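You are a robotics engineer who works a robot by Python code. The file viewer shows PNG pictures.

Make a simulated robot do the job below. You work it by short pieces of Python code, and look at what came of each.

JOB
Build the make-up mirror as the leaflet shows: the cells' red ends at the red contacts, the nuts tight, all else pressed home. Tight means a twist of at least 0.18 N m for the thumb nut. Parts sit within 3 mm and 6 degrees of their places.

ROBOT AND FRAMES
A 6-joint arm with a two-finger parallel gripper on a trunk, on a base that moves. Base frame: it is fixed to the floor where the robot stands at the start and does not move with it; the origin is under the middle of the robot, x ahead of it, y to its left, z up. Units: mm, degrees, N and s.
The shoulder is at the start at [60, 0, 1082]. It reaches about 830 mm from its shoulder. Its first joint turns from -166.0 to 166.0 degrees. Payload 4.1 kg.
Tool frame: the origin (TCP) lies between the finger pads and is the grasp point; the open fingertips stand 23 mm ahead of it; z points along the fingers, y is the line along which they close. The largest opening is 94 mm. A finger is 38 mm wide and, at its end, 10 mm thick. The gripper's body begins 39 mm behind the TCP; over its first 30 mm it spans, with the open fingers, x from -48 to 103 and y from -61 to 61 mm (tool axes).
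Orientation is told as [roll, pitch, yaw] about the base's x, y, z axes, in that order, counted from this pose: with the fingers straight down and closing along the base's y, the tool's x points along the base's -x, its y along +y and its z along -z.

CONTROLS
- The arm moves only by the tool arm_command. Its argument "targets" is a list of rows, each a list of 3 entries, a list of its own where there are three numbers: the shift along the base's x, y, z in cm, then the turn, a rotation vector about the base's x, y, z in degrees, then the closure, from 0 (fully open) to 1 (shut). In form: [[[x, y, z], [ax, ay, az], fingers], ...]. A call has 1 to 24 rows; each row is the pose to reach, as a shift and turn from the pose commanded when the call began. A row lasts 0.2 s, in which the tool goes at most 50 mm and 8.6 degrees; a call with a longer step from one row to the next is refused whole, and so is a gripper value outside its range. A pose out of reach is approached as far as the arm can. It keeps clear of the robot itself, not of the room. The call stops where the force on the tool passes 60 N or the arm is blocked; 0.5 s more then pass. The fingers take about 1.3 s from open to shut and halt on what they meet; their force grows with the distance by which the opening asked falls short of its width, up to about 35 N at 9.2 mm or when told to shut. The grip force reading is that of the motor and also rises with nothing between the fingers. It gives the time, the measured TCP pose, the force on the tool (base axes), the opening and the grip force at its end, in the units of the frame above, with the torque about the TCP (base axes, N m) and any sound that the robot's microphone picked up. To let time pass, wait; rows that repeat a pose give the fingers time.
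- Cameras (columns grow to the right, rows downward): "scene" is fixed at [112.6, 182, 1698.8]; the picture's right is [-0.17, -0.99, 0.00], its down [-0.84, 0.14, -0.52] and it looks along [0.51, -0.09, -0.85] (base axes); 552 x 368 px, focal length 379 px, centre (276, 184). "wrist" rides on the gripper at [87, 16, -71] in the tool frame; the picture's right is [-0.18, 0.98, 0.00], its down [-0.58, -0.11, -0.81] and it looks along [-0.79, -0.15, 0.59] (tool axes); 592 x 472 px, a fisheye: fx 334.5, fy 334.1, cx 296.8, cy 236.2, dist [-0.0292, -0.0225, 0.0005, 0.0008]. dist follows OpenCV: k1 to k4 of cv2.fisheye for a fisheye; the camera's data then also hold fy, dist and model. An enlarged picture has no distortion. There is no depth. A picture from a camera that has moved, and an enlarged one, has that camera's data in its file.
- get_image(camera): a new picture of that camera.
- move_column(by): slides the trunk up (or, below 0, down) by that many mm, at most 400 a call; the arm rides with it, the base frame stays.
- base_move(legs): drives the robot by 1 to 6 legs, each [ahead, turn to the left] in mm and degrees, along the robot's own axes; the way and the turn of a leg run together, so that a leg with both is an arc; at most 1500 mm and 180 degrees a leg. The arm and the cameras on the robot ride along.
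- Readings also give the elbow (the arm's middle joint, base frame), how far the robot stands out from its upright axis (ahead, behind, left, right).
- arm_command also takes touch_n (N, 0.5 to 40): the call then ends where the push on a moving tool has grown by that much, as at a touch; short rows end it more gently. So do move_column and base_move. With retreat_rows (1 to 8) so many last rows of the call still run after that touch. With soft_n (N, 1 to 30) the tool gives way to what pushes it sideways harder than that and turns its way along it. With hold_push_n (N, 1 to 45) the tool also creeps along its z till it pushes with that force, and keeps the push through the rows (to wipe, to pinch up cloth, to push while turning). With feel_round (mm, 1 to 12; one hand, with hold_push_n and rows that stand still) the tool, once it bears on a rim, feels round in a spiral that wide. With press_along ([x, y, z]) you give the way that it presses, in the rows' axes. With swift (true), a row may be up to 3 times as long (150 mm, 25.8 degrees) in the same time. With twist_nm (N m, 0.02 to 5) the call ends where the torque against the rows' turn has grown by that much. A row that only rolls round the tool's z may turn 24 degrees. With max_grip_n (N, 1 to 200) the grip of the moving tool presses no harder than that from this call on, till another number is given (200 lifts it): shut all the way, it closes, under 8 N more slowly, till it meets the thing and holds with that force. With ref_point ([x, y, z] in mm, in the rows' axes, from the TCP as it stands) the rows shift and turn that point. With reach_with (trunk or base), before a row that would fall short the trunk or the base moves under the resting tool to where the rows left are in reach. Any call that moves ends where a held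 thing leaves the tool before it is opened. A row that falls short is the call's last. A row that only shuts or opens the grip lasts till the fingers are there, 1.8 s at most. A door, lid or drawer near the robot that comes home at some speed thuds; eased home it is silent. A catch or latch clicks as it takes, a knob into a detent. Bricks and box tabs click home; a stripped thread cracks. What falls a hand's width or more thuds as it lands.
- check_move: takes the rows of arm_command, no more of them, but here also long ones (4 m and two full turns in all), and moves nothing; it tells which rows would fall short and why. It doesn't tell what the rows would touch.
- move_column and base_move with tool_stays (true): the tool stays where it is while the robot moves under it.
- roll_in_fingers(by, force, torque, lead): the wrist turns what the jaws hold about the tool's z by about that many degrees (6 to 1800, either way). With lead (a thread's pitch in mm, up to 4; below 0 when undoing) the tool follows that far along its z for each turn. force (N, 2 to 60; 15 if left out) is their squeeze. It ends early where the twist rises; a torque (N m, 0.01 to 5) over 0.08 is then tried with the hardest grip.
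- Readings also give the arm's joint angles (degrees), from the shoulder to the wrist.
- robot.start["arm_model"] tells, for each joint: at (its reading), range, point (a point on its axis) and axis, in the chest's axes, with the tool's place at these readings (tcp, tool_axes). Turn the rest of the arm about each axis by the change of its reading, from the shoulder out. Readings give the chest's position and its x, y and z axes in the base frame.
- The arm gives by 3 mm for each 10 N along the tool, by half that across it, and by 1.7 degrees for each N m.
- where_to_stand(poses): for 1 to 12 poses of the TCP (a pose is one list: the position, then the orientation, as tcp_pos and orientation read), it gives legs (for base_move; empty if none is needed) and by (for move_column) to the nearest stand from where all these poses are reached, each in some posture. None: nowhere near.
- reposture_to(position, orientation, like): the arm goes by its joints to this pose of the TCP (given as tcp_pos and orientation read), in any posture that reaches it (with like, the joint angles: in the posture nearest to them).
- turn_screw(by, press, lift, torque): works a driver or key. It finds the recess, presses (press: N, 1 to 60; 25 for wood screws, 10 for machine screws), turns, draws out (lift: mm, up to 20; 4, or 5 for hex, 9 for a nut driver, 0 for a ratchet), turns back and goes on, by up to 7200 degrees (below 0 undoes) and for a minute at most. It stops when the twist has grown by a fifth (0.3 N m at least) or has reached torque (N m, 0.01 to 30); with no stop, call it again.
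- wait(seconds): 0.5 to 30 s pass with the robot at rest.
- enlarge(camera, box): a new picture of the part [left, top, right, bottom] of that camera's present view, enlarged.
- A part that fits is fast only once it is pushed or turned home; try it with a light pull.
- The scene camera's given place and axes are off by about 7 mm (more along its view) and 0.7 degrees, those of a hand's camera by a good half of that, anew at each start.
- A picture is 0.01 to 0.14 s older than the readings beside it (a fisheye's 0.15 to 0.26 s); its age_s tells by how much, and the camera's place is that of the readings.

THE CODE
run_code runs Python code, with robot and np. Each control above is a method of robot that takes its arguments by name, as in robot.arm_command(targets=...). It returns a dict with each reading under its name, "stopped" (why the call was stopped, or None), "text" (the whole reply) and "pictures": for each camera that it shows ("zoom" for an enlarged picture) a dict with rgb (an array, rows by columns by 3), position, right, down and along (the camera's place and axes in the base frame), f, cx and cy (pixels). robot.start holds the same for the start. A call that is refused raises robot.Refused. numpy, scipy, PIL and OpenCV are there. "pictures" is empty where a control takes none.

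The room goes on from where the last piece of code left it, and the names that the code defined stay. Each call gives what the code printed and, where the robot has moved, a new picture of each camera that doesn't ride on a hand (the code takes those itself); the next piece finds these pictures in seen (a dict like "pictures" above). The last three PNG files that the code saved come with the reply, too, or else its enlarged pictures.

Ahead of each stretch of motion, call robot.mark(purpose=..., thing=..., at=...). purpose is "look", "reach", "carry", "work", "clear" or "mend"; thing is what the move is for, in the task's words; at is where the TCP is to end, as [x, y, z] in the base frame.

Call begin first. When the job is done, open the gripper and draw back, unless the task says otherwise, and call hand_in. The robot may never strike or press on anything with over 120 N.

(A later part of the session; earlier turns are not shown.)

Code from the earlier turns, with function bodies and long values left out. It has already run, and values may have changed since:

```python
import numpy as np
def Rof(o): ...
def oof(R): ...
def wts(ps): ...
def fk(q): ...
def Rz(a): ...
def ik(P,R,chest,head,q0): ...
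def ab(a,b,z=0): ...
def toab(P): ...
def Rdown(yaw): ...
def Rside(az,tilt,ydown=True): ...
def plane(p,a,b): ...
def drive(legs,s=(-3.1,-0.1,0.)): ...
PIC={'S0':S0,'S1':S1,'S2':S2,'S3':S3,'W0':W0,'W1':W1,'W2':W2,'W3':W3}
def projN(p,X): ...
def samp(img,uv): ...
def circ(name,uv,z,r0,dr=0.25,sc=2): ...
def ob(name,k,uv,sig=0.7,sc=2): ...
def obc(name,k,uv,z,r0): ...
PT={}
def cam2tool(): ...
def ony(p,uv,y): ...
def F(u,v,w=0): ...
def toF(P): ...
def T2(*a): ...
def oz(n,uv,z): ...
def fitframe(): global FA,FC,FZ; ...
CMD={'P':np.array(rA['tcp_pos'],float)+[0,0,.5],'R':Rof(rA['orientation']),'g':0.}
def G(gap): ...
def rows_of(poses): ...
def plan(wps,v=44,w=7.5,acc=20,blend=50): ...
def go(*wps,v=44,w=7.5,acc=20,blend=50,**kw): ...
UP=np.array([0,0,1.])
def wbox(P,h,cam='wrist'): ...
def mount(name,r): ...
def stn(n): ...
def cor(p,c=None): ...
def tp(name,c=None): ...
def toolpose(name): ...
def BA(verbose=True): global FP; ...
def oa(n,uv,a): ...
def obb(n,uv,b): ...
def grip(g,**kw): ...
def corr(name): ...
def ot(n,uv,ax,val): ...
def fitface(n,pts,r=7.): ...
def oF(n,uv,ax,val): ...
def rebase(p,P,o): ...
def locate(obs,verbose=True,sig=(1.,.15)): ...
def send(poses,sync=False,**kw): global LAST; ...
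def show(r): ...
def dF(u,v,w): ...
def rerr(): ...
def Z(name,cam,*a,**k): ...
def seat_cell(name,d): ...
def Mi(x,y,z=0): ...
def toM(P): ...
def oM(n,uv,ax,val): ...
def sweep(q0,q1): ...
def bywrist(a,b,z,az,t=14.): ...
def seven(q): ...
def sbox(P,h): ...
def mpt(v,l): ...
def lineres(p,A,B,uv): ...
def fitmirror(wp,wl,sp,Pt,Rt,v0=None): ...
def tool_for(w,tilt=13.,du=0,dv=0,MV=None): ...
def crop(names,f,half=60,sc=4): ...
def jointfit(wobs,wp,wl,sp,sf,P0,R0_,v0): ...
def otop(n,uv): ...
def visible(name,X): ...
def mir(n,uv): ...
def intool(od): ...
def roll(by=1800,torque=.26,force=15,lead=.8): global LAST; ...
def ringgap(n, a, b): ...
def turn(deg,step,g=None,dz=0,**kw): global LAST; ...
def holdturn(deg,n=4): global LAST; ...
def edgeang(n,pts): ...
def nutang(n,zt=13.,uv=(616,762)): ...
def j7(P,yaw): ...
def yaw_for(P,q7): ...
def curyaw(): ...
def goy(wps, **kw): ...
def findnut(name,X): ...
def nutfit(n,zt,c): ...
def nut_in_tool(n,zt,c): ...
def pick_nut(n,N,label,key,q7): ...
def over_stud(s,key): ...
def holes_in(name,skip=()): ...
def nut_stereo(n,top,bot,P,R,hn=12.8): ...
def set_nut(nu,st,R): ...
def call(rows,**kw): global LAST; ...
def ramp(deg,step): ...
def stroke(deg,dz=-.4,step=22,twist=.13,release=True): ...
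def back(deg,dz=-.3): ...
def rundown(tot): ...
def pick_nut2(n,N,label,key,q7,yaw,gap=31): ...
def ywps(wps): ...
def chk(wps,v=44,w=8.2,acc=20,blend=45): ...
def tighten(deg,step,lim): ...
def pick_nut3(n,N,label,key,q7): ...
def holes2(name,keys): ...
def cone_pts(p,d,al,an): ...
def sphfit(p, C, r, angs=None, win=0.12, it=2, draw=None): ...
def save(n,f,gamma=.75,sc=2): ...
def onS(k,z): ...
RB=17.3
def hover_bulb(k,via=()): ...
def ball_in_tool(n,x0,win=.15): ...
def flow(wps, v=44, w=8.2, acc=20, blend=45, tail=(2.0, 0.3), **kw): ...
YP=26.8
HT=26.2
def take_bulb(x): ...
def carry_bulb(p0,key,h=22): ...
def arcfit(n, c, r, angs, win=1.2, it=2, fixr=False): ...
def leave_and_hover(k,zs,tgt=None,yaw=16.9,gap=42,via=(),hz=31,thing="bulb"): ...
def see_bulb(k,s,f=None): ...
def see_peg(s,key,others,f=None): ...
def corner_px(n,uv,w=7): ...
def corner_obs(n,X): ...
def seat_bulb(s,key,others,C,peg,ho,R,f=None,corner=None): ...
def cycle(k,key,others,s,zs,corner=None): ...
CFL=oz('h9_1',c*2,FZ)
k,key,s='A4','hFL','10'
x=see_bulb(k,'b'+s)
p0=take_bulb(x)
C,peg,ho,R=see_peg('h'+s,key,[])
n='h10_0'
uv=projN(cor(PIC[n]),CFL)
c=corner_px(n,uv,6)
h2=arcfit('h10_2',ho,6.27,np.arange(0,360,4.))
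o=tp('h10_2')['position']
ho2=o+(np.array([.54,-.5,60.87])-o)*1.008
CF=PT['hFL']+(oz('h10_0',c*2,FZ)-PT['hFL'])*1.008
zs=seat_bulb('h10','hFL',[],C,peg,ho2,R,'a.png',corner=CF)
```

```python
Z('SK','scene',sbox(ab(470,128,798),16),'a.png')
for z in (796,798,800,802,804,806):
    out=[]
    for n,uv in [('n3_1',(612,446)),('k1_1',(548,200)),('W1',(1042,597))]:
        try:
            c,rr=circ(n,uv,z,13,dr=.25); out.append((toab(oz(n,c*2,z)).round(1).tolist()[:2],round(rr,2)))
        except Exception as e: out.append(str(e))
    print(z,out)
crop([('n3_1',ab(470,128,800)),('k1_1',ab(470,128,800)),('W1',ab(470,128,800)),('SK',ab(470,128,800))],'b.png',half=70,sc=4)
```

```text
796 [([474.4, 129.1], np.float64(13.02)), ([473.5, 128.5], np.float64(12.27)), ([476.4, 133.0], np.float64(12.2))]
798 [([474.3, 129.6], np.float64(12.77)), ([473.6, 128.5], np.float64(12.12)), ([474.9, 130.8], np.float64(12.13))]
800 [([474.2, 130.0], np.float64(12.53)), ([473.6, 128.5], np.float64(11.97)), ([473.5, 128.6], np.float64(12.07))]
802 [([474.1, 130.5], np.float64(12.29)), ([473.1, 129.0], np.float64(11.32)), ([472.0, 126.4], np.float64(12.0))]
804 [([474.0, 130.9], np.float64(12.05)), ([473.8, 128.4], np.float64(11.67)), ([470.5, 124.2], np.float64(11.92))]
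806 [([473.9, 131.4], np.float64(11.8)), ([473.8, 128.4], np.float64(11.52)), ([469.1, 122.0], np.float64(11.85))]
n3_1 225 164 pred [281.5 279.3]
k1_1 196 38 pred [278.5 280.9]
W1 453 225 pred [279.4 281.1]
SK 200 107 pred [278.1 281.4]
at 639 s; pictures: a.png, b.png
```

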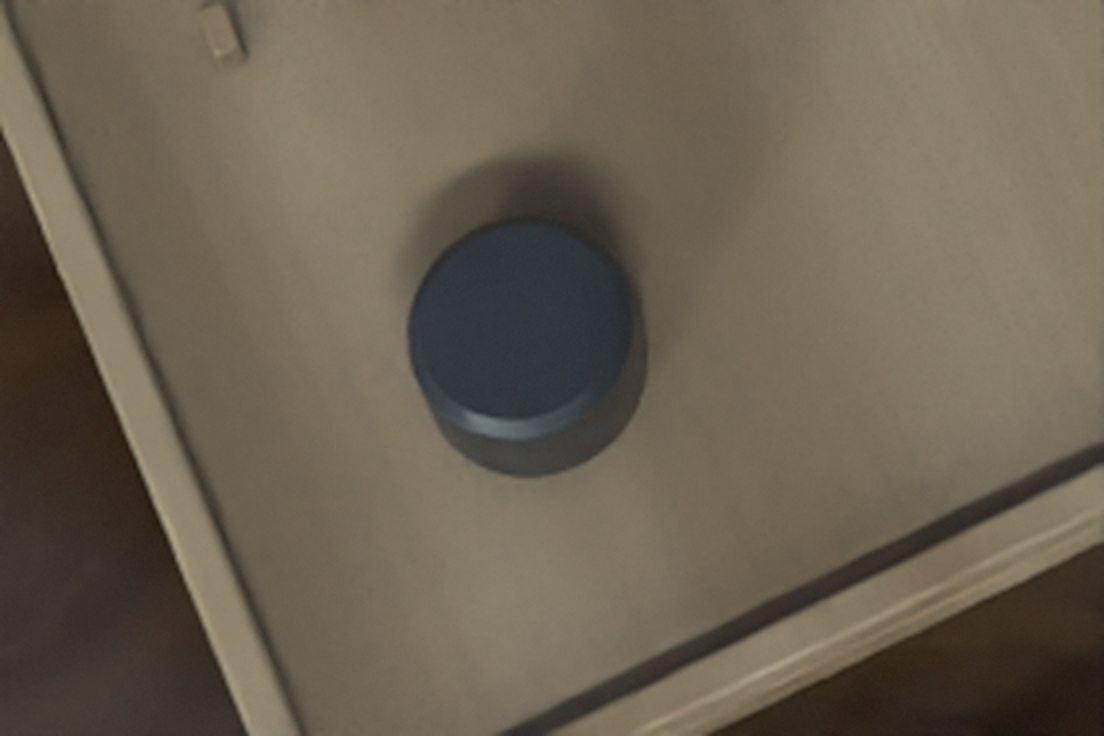

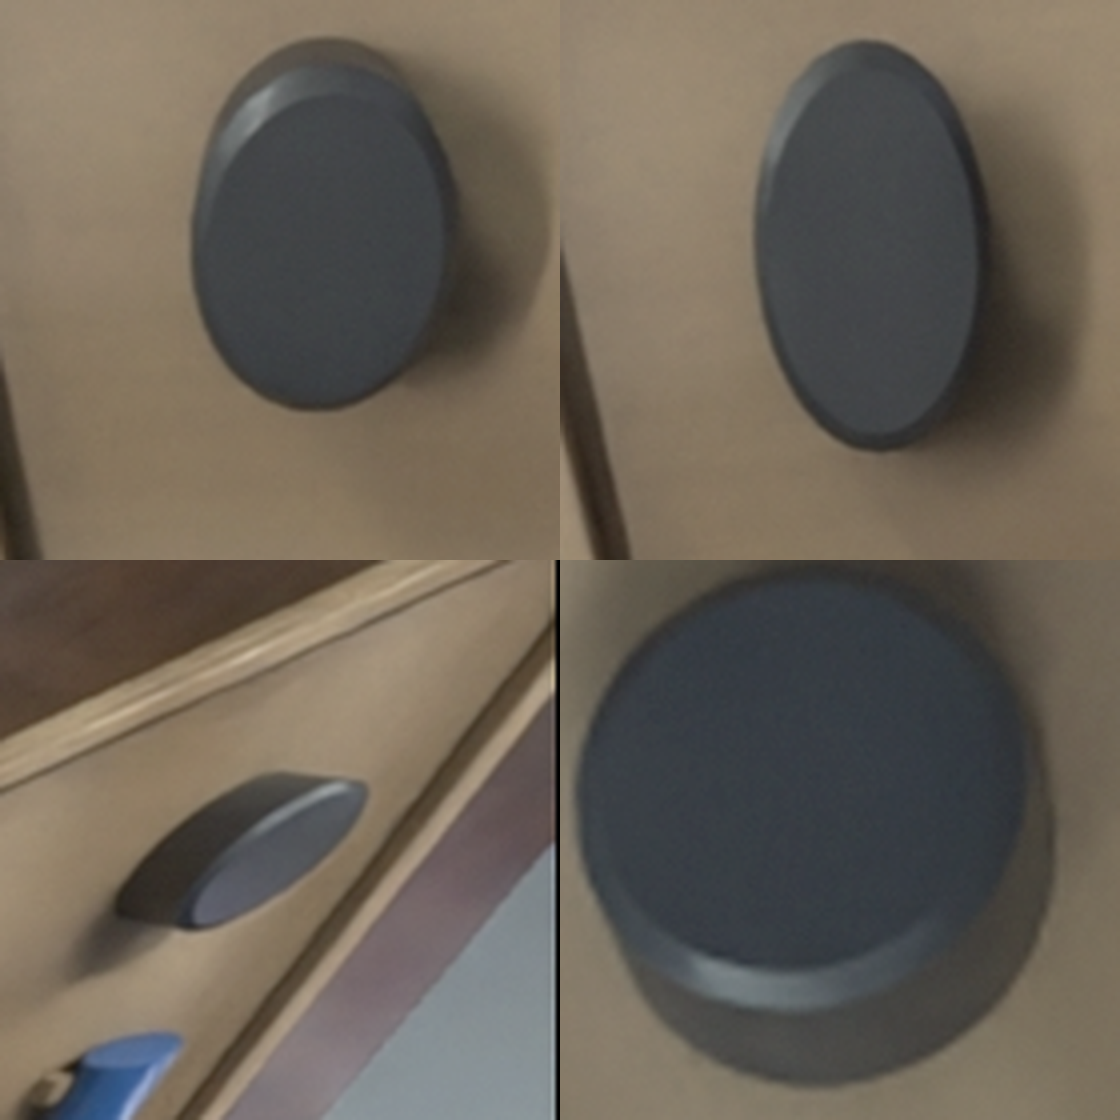

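```python
print([toab(oz('n3_1',uv,793)).round(1).tolist() for uv in [(400,78),(700,58),(1000,38)]])
KN=ab(473.7,128.8,801.7)
Ps=np.r_[CMD['P'][:2],zs-.5]
robot.mark(purpose="clear",thing="bulb",at=(Ps+55*UP).tolist())
send([(Ps,CMD['R'],1.),(Ps,CMD['R'],G(42))])
robot.mark(purpose="reach",thing="knob",at=np.r_[KN[:2],812.5].tolist())
flow([(np.r_[Ps[:2],903.],None,None),(ab(540,-60,900),22,G(34)),(np.r_[KN[:2],875.],16.9,None),(np.r_[KN[:2],832.],None,None)],blend=30,tail=(2.,0))
Z('kn_0','wrist',[215,80,385,250],'a.png'); Z('kn_1','wrist',[60,0,540,280],'b.png')
```

```text
[[446.9, 165.4, 793.0], [484.0, 165.0, 793.0], [519.7, 164.7, 793.0]]
t=639.6 P=[505.8 -94.9 847. ] o=[ 0.1 -0.4 27.2] F=[ 1.  -0.2  0.4] T=[-0.03, -0.01, 0.01] gap=41.9 gf=0.0 q=[40, 17, 0, 141, 1, 22, -50] 
t=643.0 P=[413.6 263.6 834. ] o=[ 0.3 -0.1 17.6] F=[0.2 0.3 0.3] T=[-0.01, 0.01, -0.02] gap=33.9 gf=0.0 q=[-38, 21, 0, 137, 0, 21, 38]
at 643 s; pictures: scene, a.png, b.png
```

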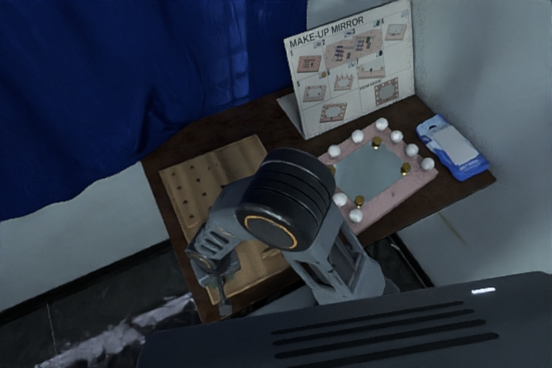

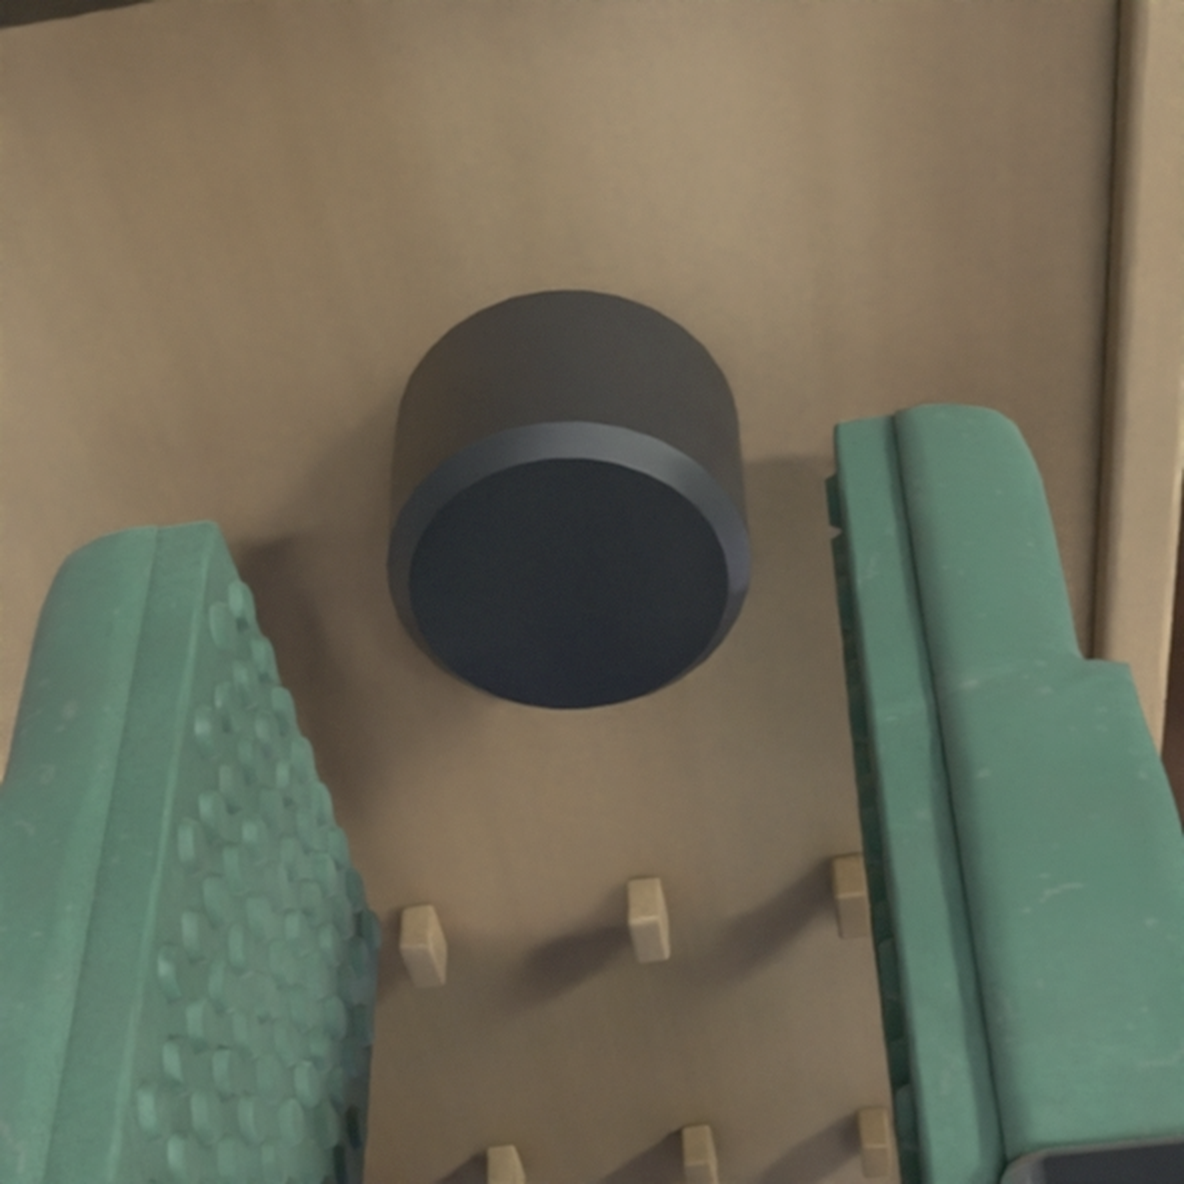

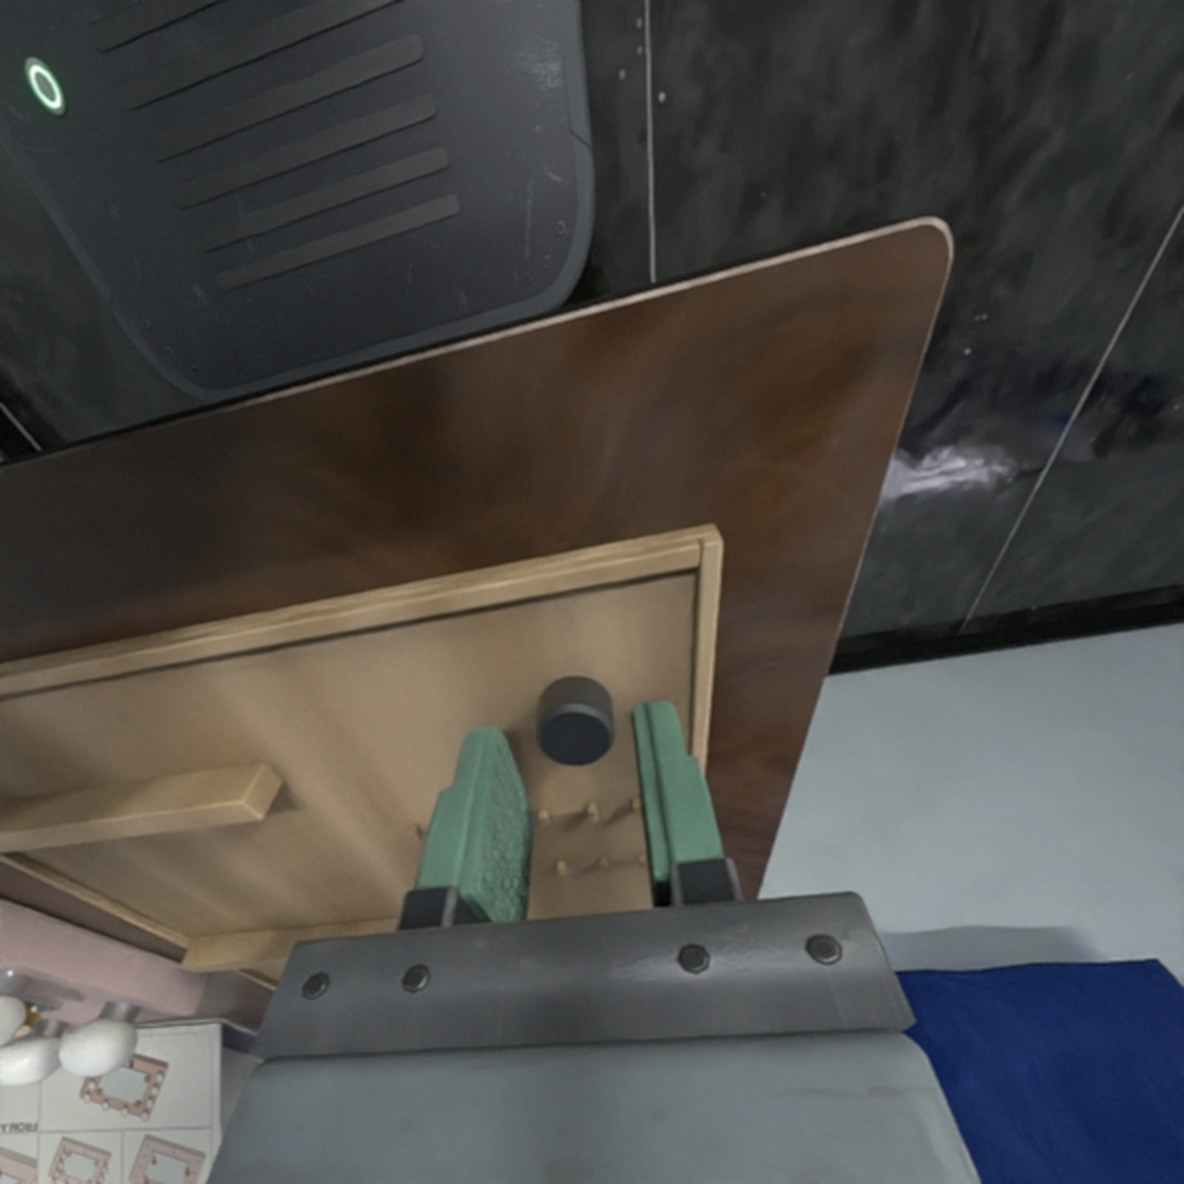

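```python
P,R=toolpose('kn_0'); print(P,CMD['P'])
for zf in (46,47,48,49,50):
    b=arcfit('kn_0',ot('kn_0',(568,438),2,zf),12,np.arange(-65,85,3.),win=1.2,it=3)
    print(zf,'bottom',b[0].round(2).tolist(),b[1:])
for zt in (30,31,32,33,34):
    t=arcfit('kn_0',ot('kn_0',(569,590),2,zt),10.5,np.r_[np.arange(-100,120,3.),np.arange(165,215,3.)],win=.8,it=3)
    m=arcfit('kn_0',ot('kn_0',(569,577),2,zt+1.5),12,np.arange(-110,130,3.),win=.6,it=3)
    print(zt,'top',t[0].round(2).tolist(),t[1:],'chamfer',m[0].round(2).tolist(),m[1:])
```

```text
[414.1 263.9 833.4] [414.  263.8 832. ]
46 bottom [3.16, -0.05, 46.0] (np.float64(11.72), 50)
47 bottom [2.44, -0.18, 47.0] (np.float64(11.82), 50)
48 bottom [1.71, -0.31, 48.0] (np.float64(11.91), 50)
49 bottom [0.98, -0.44, 49.0] (np.float64(12.01), 50)
50 bottom [0.25, -0.58, 50.0] (np.float64(12.11), 50)
30 top [3.88, 0.12, 30.0] (np.float64(10.14), 91) chamfer [3.88, 0.11, 31.5] (np.float64(11.62), 77)
31 top [3.04, -0.04, 31.0] (np.float64(10.24), 91) chamfer [3.05, -0.04, 32.5] (np.float64(11.73), 77)
32 top [2.21, -0.19, 32.0] (np.float64(10.34), 91) chamfer [2.23, -0.19, 33.5] (np.float64(11.84), 77)
33 top [1.38, -0.34, 33.0] (np.float64(10.44), 91) chamfer [1.41, -0.33, 34.5] (np.float64(11.95), 77)
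34 top [0.55, -0.49, 34.0] (np.float64(10.53), 91) chamfer [0.59, -0.48, 35.5] (np.float64(12.06), 77)
at 643 s; pictures: none, as the robot has not moved
```

```python
p0=CMD['P']+R@np.array([1.38,-.34,20.8])
r=go((p0+12*UP,None),(p0,None),v=8,acc=7,blend=5)
assert abs(r['ft_force'][2])<4
r=grip(1.0); assert 21<r['finger_gap']<25
Z('kg_0','wrist',[225,105,365,245],'c.png')
CMD['P']=CMD['P']+[0,0,.8]
SH=PT['shaft']; robot.mark(purpose="carry",thing="knob",at=np.r_[SH[:2],FZ+27].tolist())
flow([(np.r_[p0[:2],880.],None,None),(ab(545,-60,908),22,None),(np.r_[SH[:2],908.],YP,None),(np.r_[SH[:2],SH[2]+27+19],None,None)],blend=32,tail=(2.,0))
Z('ks_0','wrist',[215,60,385,230],'a.png'); Z('ks_1','wrist',[60,0,540,280],'b.png')
```

```text
t=644.1 P=[412.2 262.6 812.4] o=[ 0.2  0.  17.6] F=[ 0.3 -0.3 -0.1] T=[-0.03, 0.0, 0.02] gap=33.9 gf=0.1 q=[-38, 26, 0, 137, 1, 17, 38] 
t=645.1 P=[412.6 262.7 812.6] o=[ 0.3 -0.1 17.6] F=[0.3 0.2 1.4] T=[0.0, -0.01, -0.01] gap=22.4 gf=35.2 q=[-38, 25, 0, 137, 0, 17, 38] ['mean force: [0.23, 0.0, 0.3]']
t=649.0 P=[ 561.9 -218.7  865.1] o=[ 0.   0.2 27.4] F=[ 0.2 -0.2 -0.1] T=[0.02, 0.0, -0.01] gap=22.4 gf=34.8 q=[54, 26, 0, 119, 0, 35, -63]
at 649 s; pictures: scene, c.png, a.png, b.png
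```

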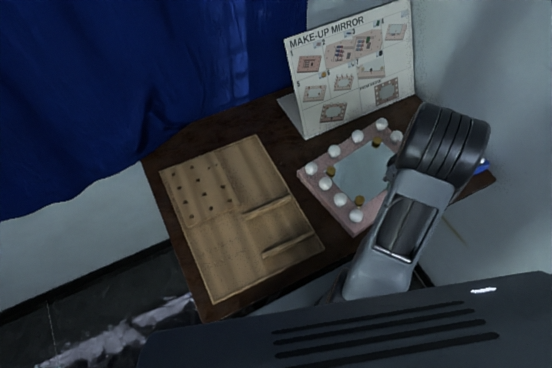

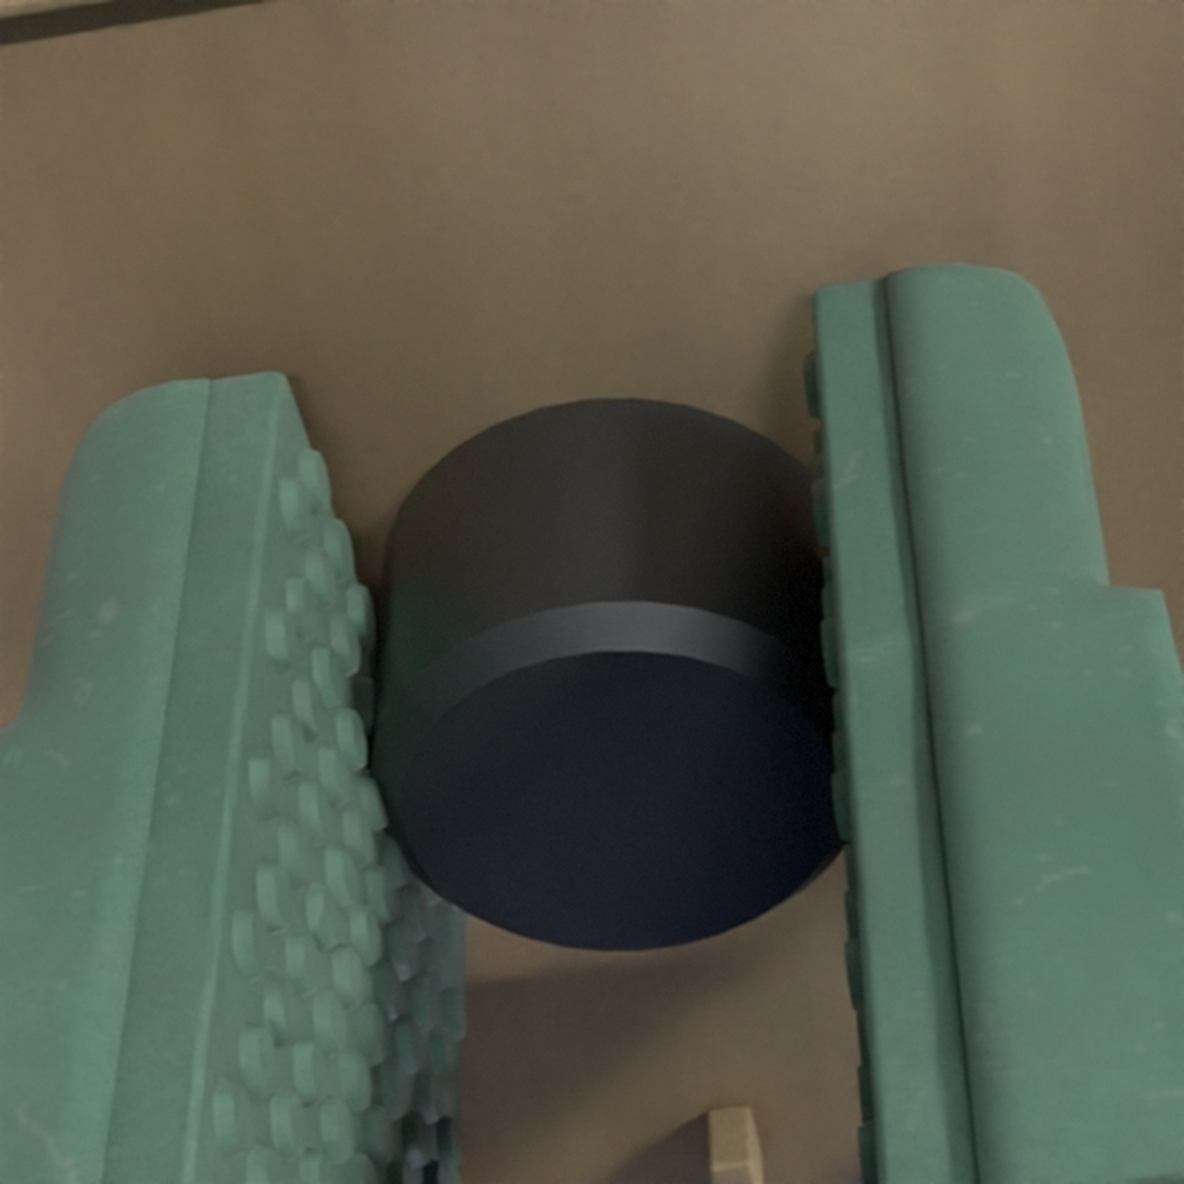

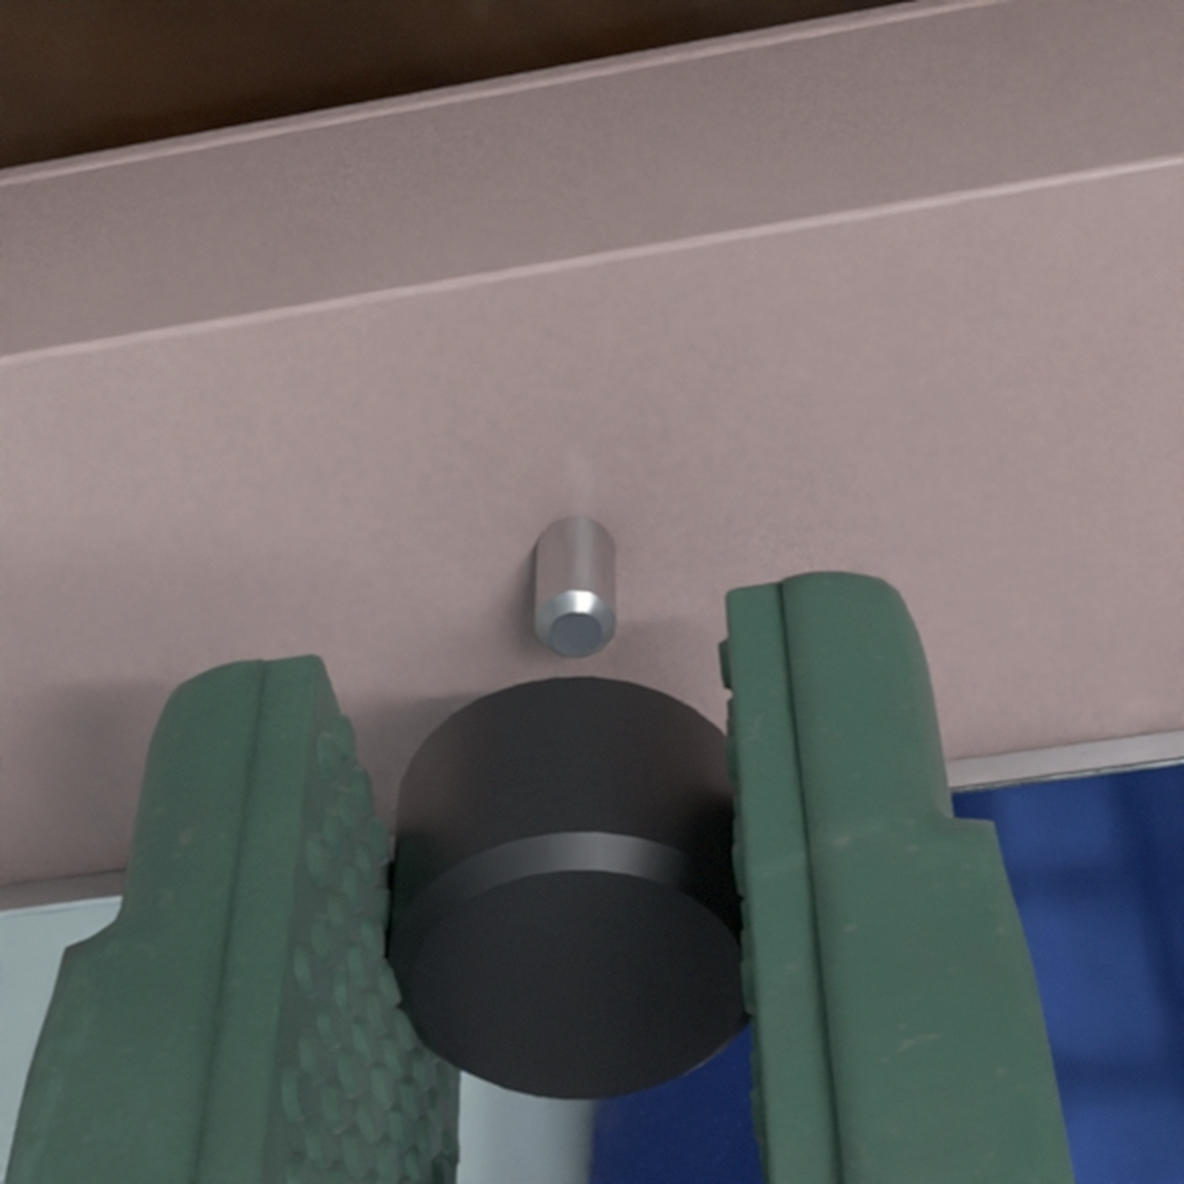

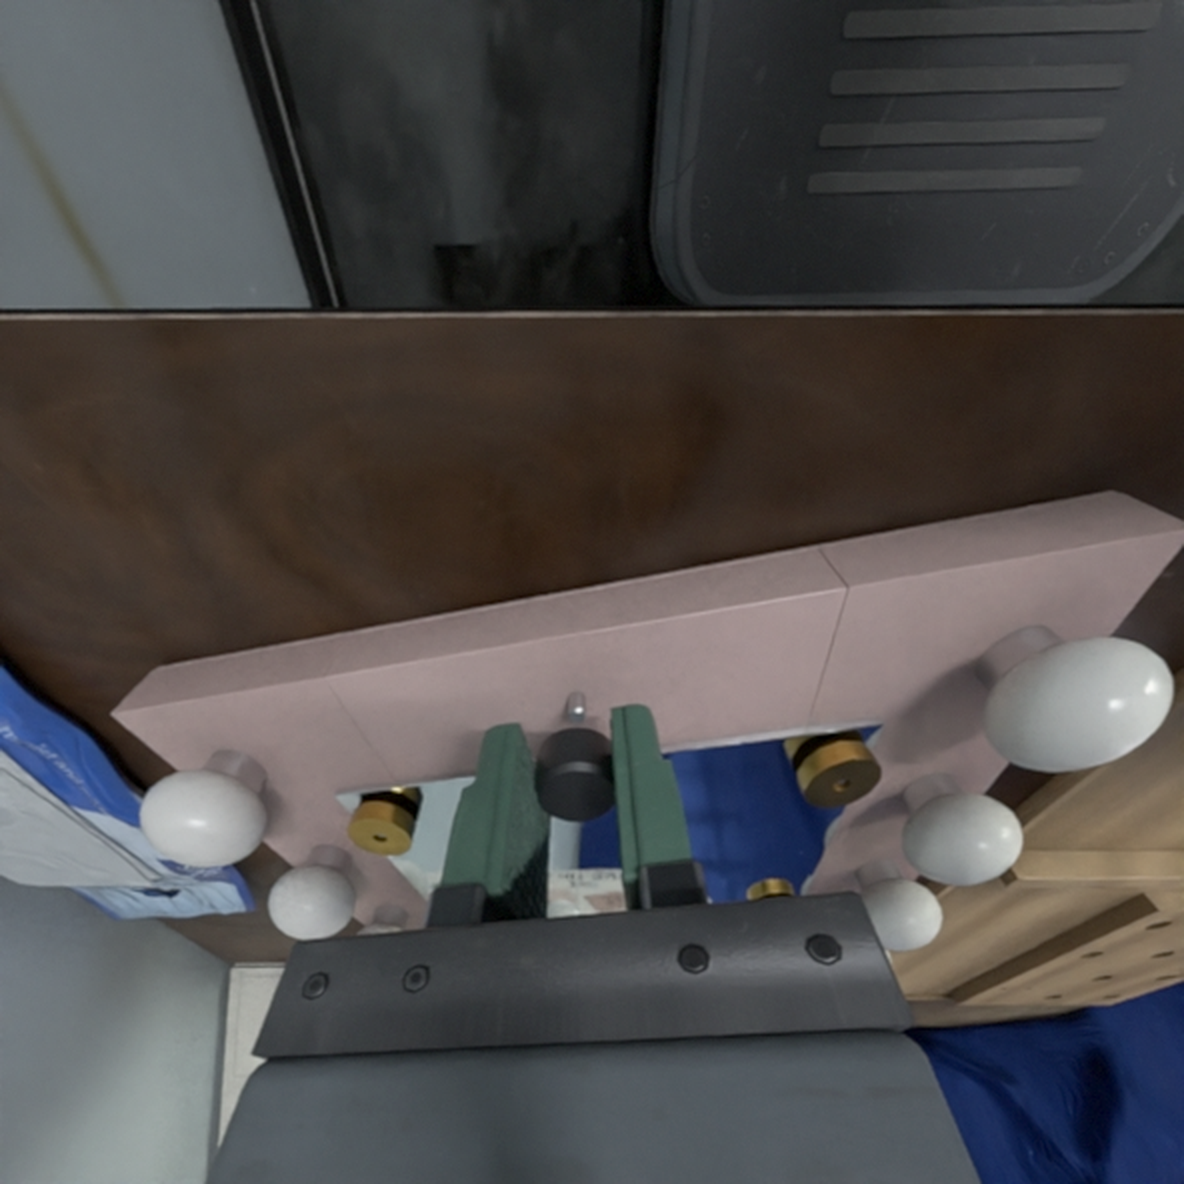

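```python
Z('ks_2','wrist',[250,110,340,200],'a.png'); Z('ks_3','wrist',[235,140,355,235])
for zb in (25.5,26.5,27.5):
    b=arcfit('ks_3',[0,0,zb],11.95,np.arange(-60,61,3.),win=1.5,it=3); t=arcfit('ks_3',[0,0,zb-15.5],10.45,np.r_[np.arange(-45,60,3.),np.arange(160,215,3.)],win=.8,it=3)
    print(zb,'bottom',b[0].round(2).tolist(),b[1:],'top',t[0].round(2).tolist(),t[1:])
def ball_obs(n,keys):
    q=cor(PIC[n]); out=[]
    for k in keys:
        X=PT[k]+HT*UP; d,al,m,e=sphfit(q,X,RB,win=.15,it=3); uv=projN(q,q['position']+200*d); print(k,m,(uv-projN(q,X)).round(1),toF(q['position']+d*RB/np.sin(al)).round(1),end=' | ')
        if m>45: out.append((n,uv*2,X))
    print(); return out
obs=ball_obs('ks_1',['hFL','hFR','hL2','hR2'])
P,R=toolpose('ks_2'); s0=R.T@(SH-P); st,rr,m=arcfit('ks_2',ot('ks_0',(576,635),2,s0[2]),2.0,np.arange(0,360,6.),win=.5,it=3); print('shaft top',st.round(2).tolist(),rr,m,s0)
uvs=projN(tp('ks_2'),st)*2
P,R=locate(obs+[('ks_2',uvs,SH)],sig=(1.2,.12)); s1=R.T@(SH-P); st=ot('ks_2',uvs,2,s1[2]); print(s1.round(2).tolist(),st.round(2).tolist(),P,CMD['P'])
print('base',arcfit('ks_2',st+[0,0,9],3,np.arange(-60,81,5.),win=.7,it=3))
```

```text
25.5 bottom [0.58, -0.01, 25.5] (np.float64(11.8), 41) top [0.8, 0.22, 10.0] (np.float64(10.3), 37)
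26.5 bottom [-0.32, -0.17, 26.5] (np.float64(11.92), 41) top [-0.19, -0.01, 11.0] (np.float64(10.37), 51)
27.5 bottom [-1.23, -0.32, 27.5] (np.float64(12.04), 41) top [0.07, -0.18, 12.0] (np.float64(10.62), 23)
hFL 65 [-1.8 -1.3] [-134.2  -90.4   25.3] | hFR 47 [ 0.4 -1. ] [136.3 -89.5  24.5] | hL2 71 [-1.6 -1.2] [-133.1  -31.7   25.9] | hR2 47 [-0.8 -0.7] [142.9 -23.   20.6] | 
shaft top [-0.5, -0.11, 46.23] 2.03 50 [-0.3 -0.2 46.2]
st [-0.22, 0.11, -0.77, 0.0, 0.05, 0.02] res [0.2, 1.5, 0.4, 1.0, 0.7, 1.0, 1.3, 0.6, -0.2, -0.4]
[-0.87, -0.19, 46.78] [-0.91, -0.18, 46.78] [ 561.6 -218.8  866.1] [ 562.3 -218.6  865.3]
base (array([-0.1, -0.1, 55.8]), np.float64(2.96), 29)
at 649 s; pictures: a.png
```

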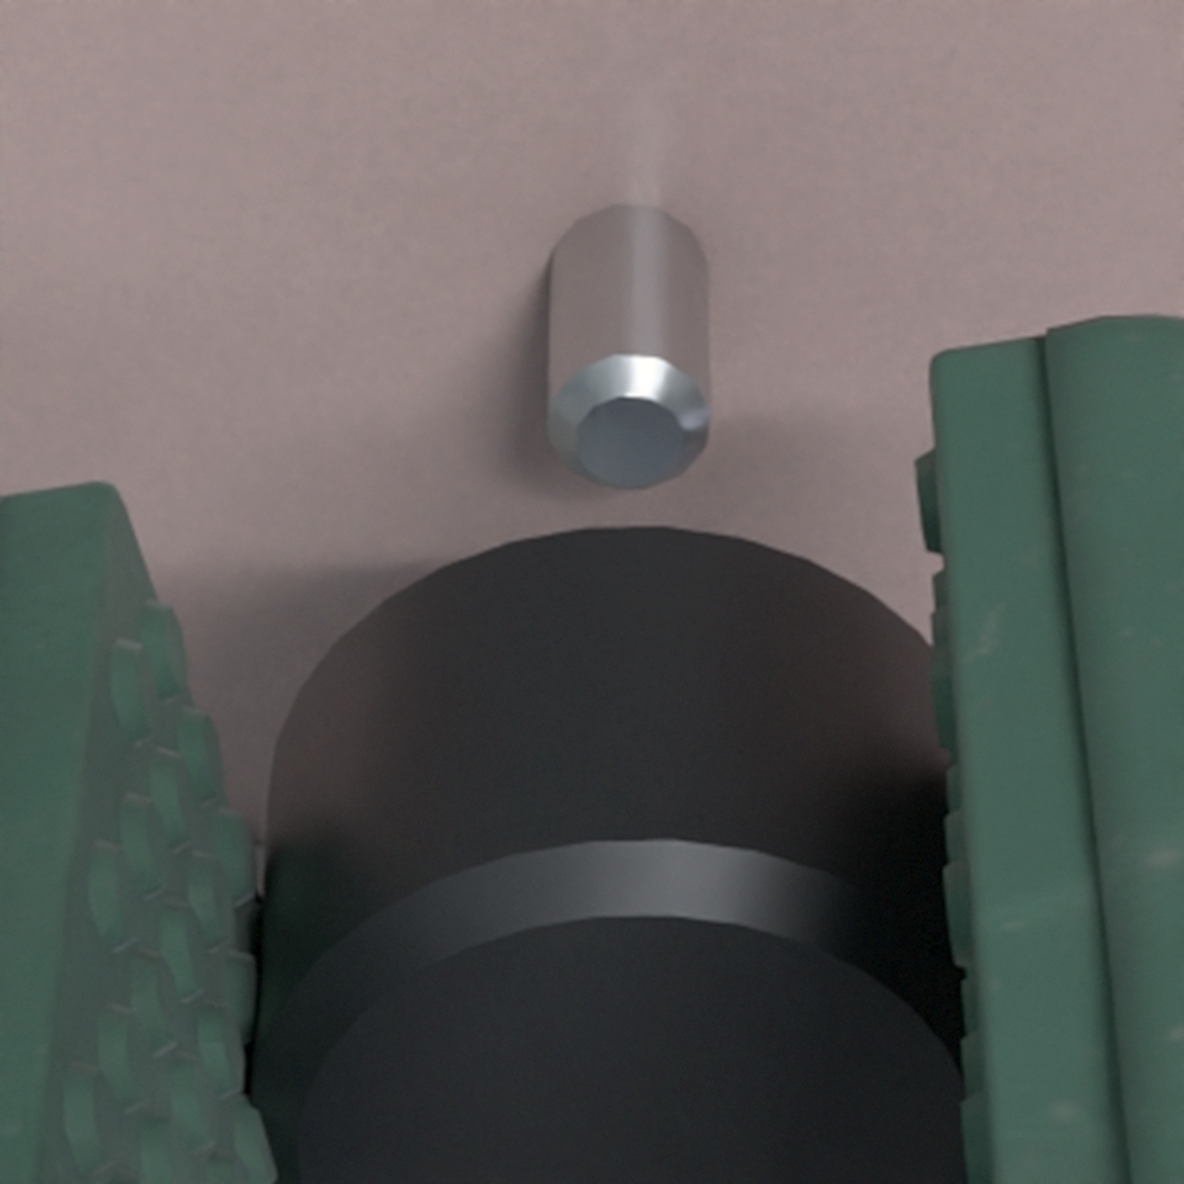

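```python
zk=FZ+26.75
p1=CMD['P']+R@np.array([.35,.08,0]); p1[2]=zk+13.5
send([(CMD['P']+(p1-CMD['P'])*np.array([a,a,b]),CMD['R'],1.) for a,b in [(.5,.35),(.95,.78),(1,1)]])
Z('kb_2','wrist',[250,110,340,200],'b.png')
r=go((np.r_[p1[:2],zk-3],None),v=2.5,acc=3,touch_n=5); print('above frame by',CMD['P'][2]-zk)
Z('kc_2','wrist',[225,105,365,245],'a.png')
```

```text
t=650.0 P=[ 560.8 -217.7  850.9] o=[ 0.1  0.2 27.4] F=[-0.2 -0.3 -0.1] T=[0.0, 0.01, 0.01] gap=22.4 gf=34.9 q=[54, 28, 0, 119, 0, 33, -63] 
t=652.2 P=[ 561.6 -218.4  838. ] o=[ 0.3  0.1 27.3] F=[ 0.3 -0.1  1.5] T=[0.13, 0.04, -0.02] gap=22.4 gf=35.1 q=[54, 30, 0, 118, 0, 31, -63] ['heard: snap', "stopped in row 8: the force on the tool changed by as much as was asked; the commanded pose now lies on the row's line, as far along as the tool got"]
above frame by 0.85338145043022
at 652 s; pictures: scene, b.png, a.png
```

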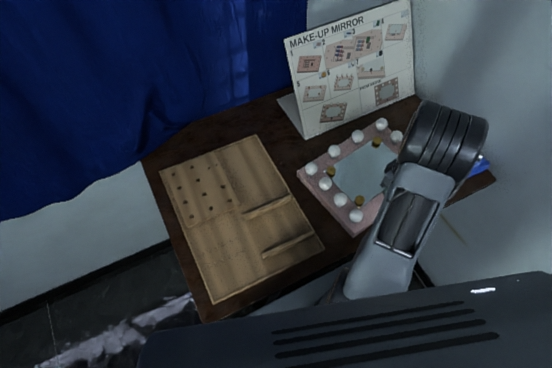

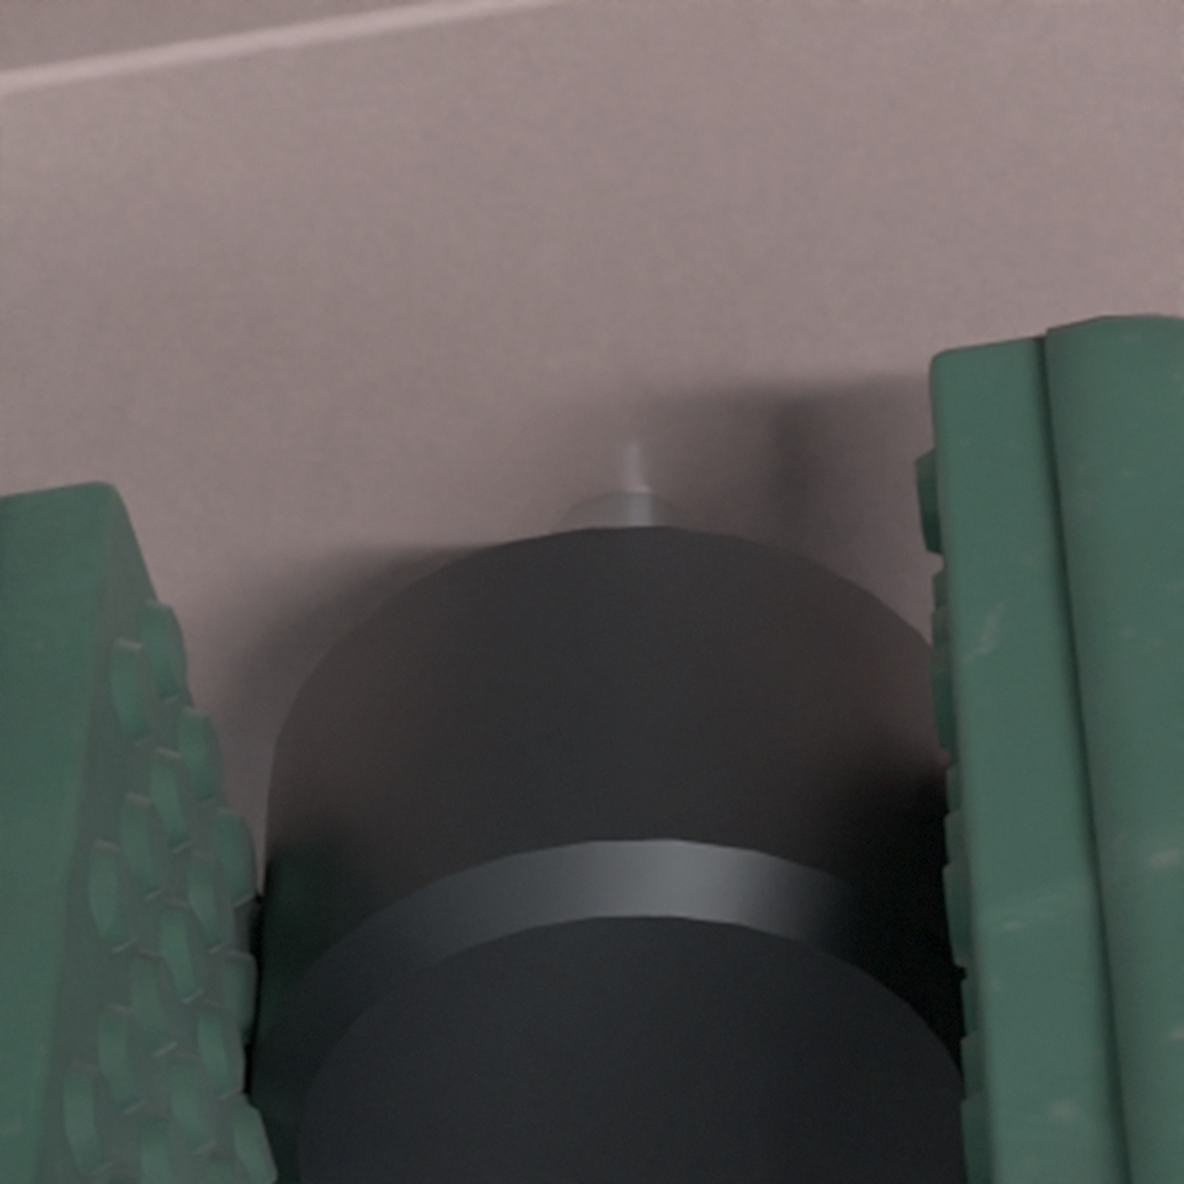

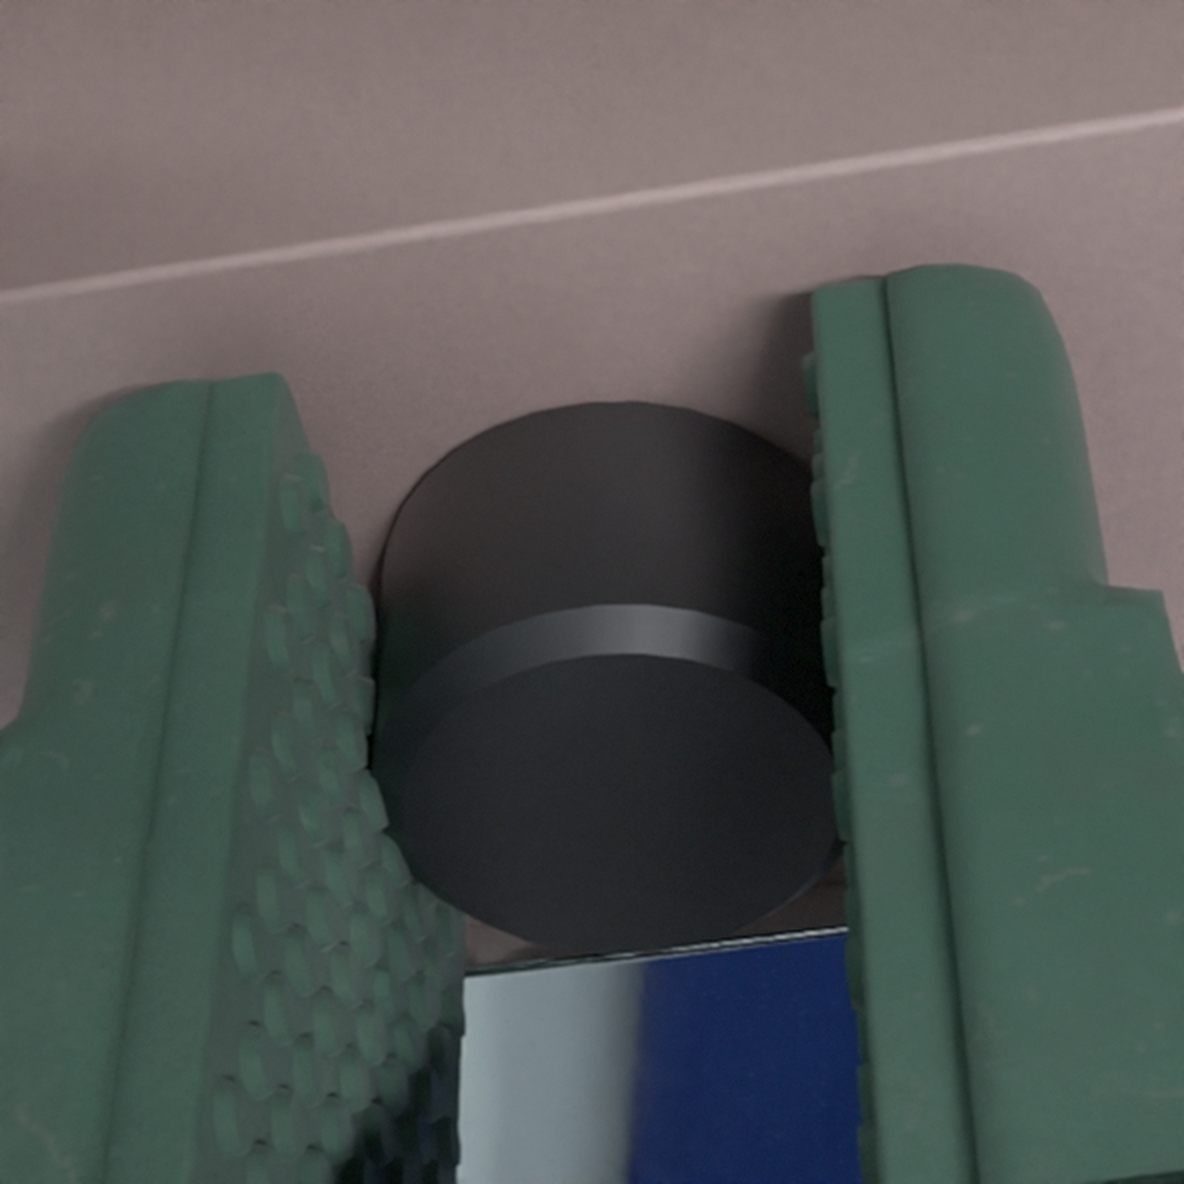

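```python
for h in (0,.5,1): print(h,ot('kc_2',(600,203),2,26.75+h).round(2))
robot.mark(purpose="work",thing="knob",at=np.r_[CMD['P'][:2],zk].tolist())
pk=CMD['P'].copy()
r=go((pk-6*UP,None),v=2.5,acc=3,touch_n=16); print('tcp over seat',r['tcp_pos'][2]-zk)
Z('kd_2','wrist',[225,105,365,245],'a.png')
```

```text
0 [21.9  3.1 26.8]
0.5 [21.6  3.  27.2]
1 [21.3  3.  27.8]
t=653.2 P=[ 561.6 -218.4  837.9] o=[ 0.   0.  27.3] F=[-1.1  0.4 15.8] T=[0.08, 0.02, 0.0] gap=22.4 gf=34.9 q=[54, 30, 0, 118, 0, 31, -63] 
tcp over seat 0.7533814504301972
at 653 s; pictures: scene, a.png
```

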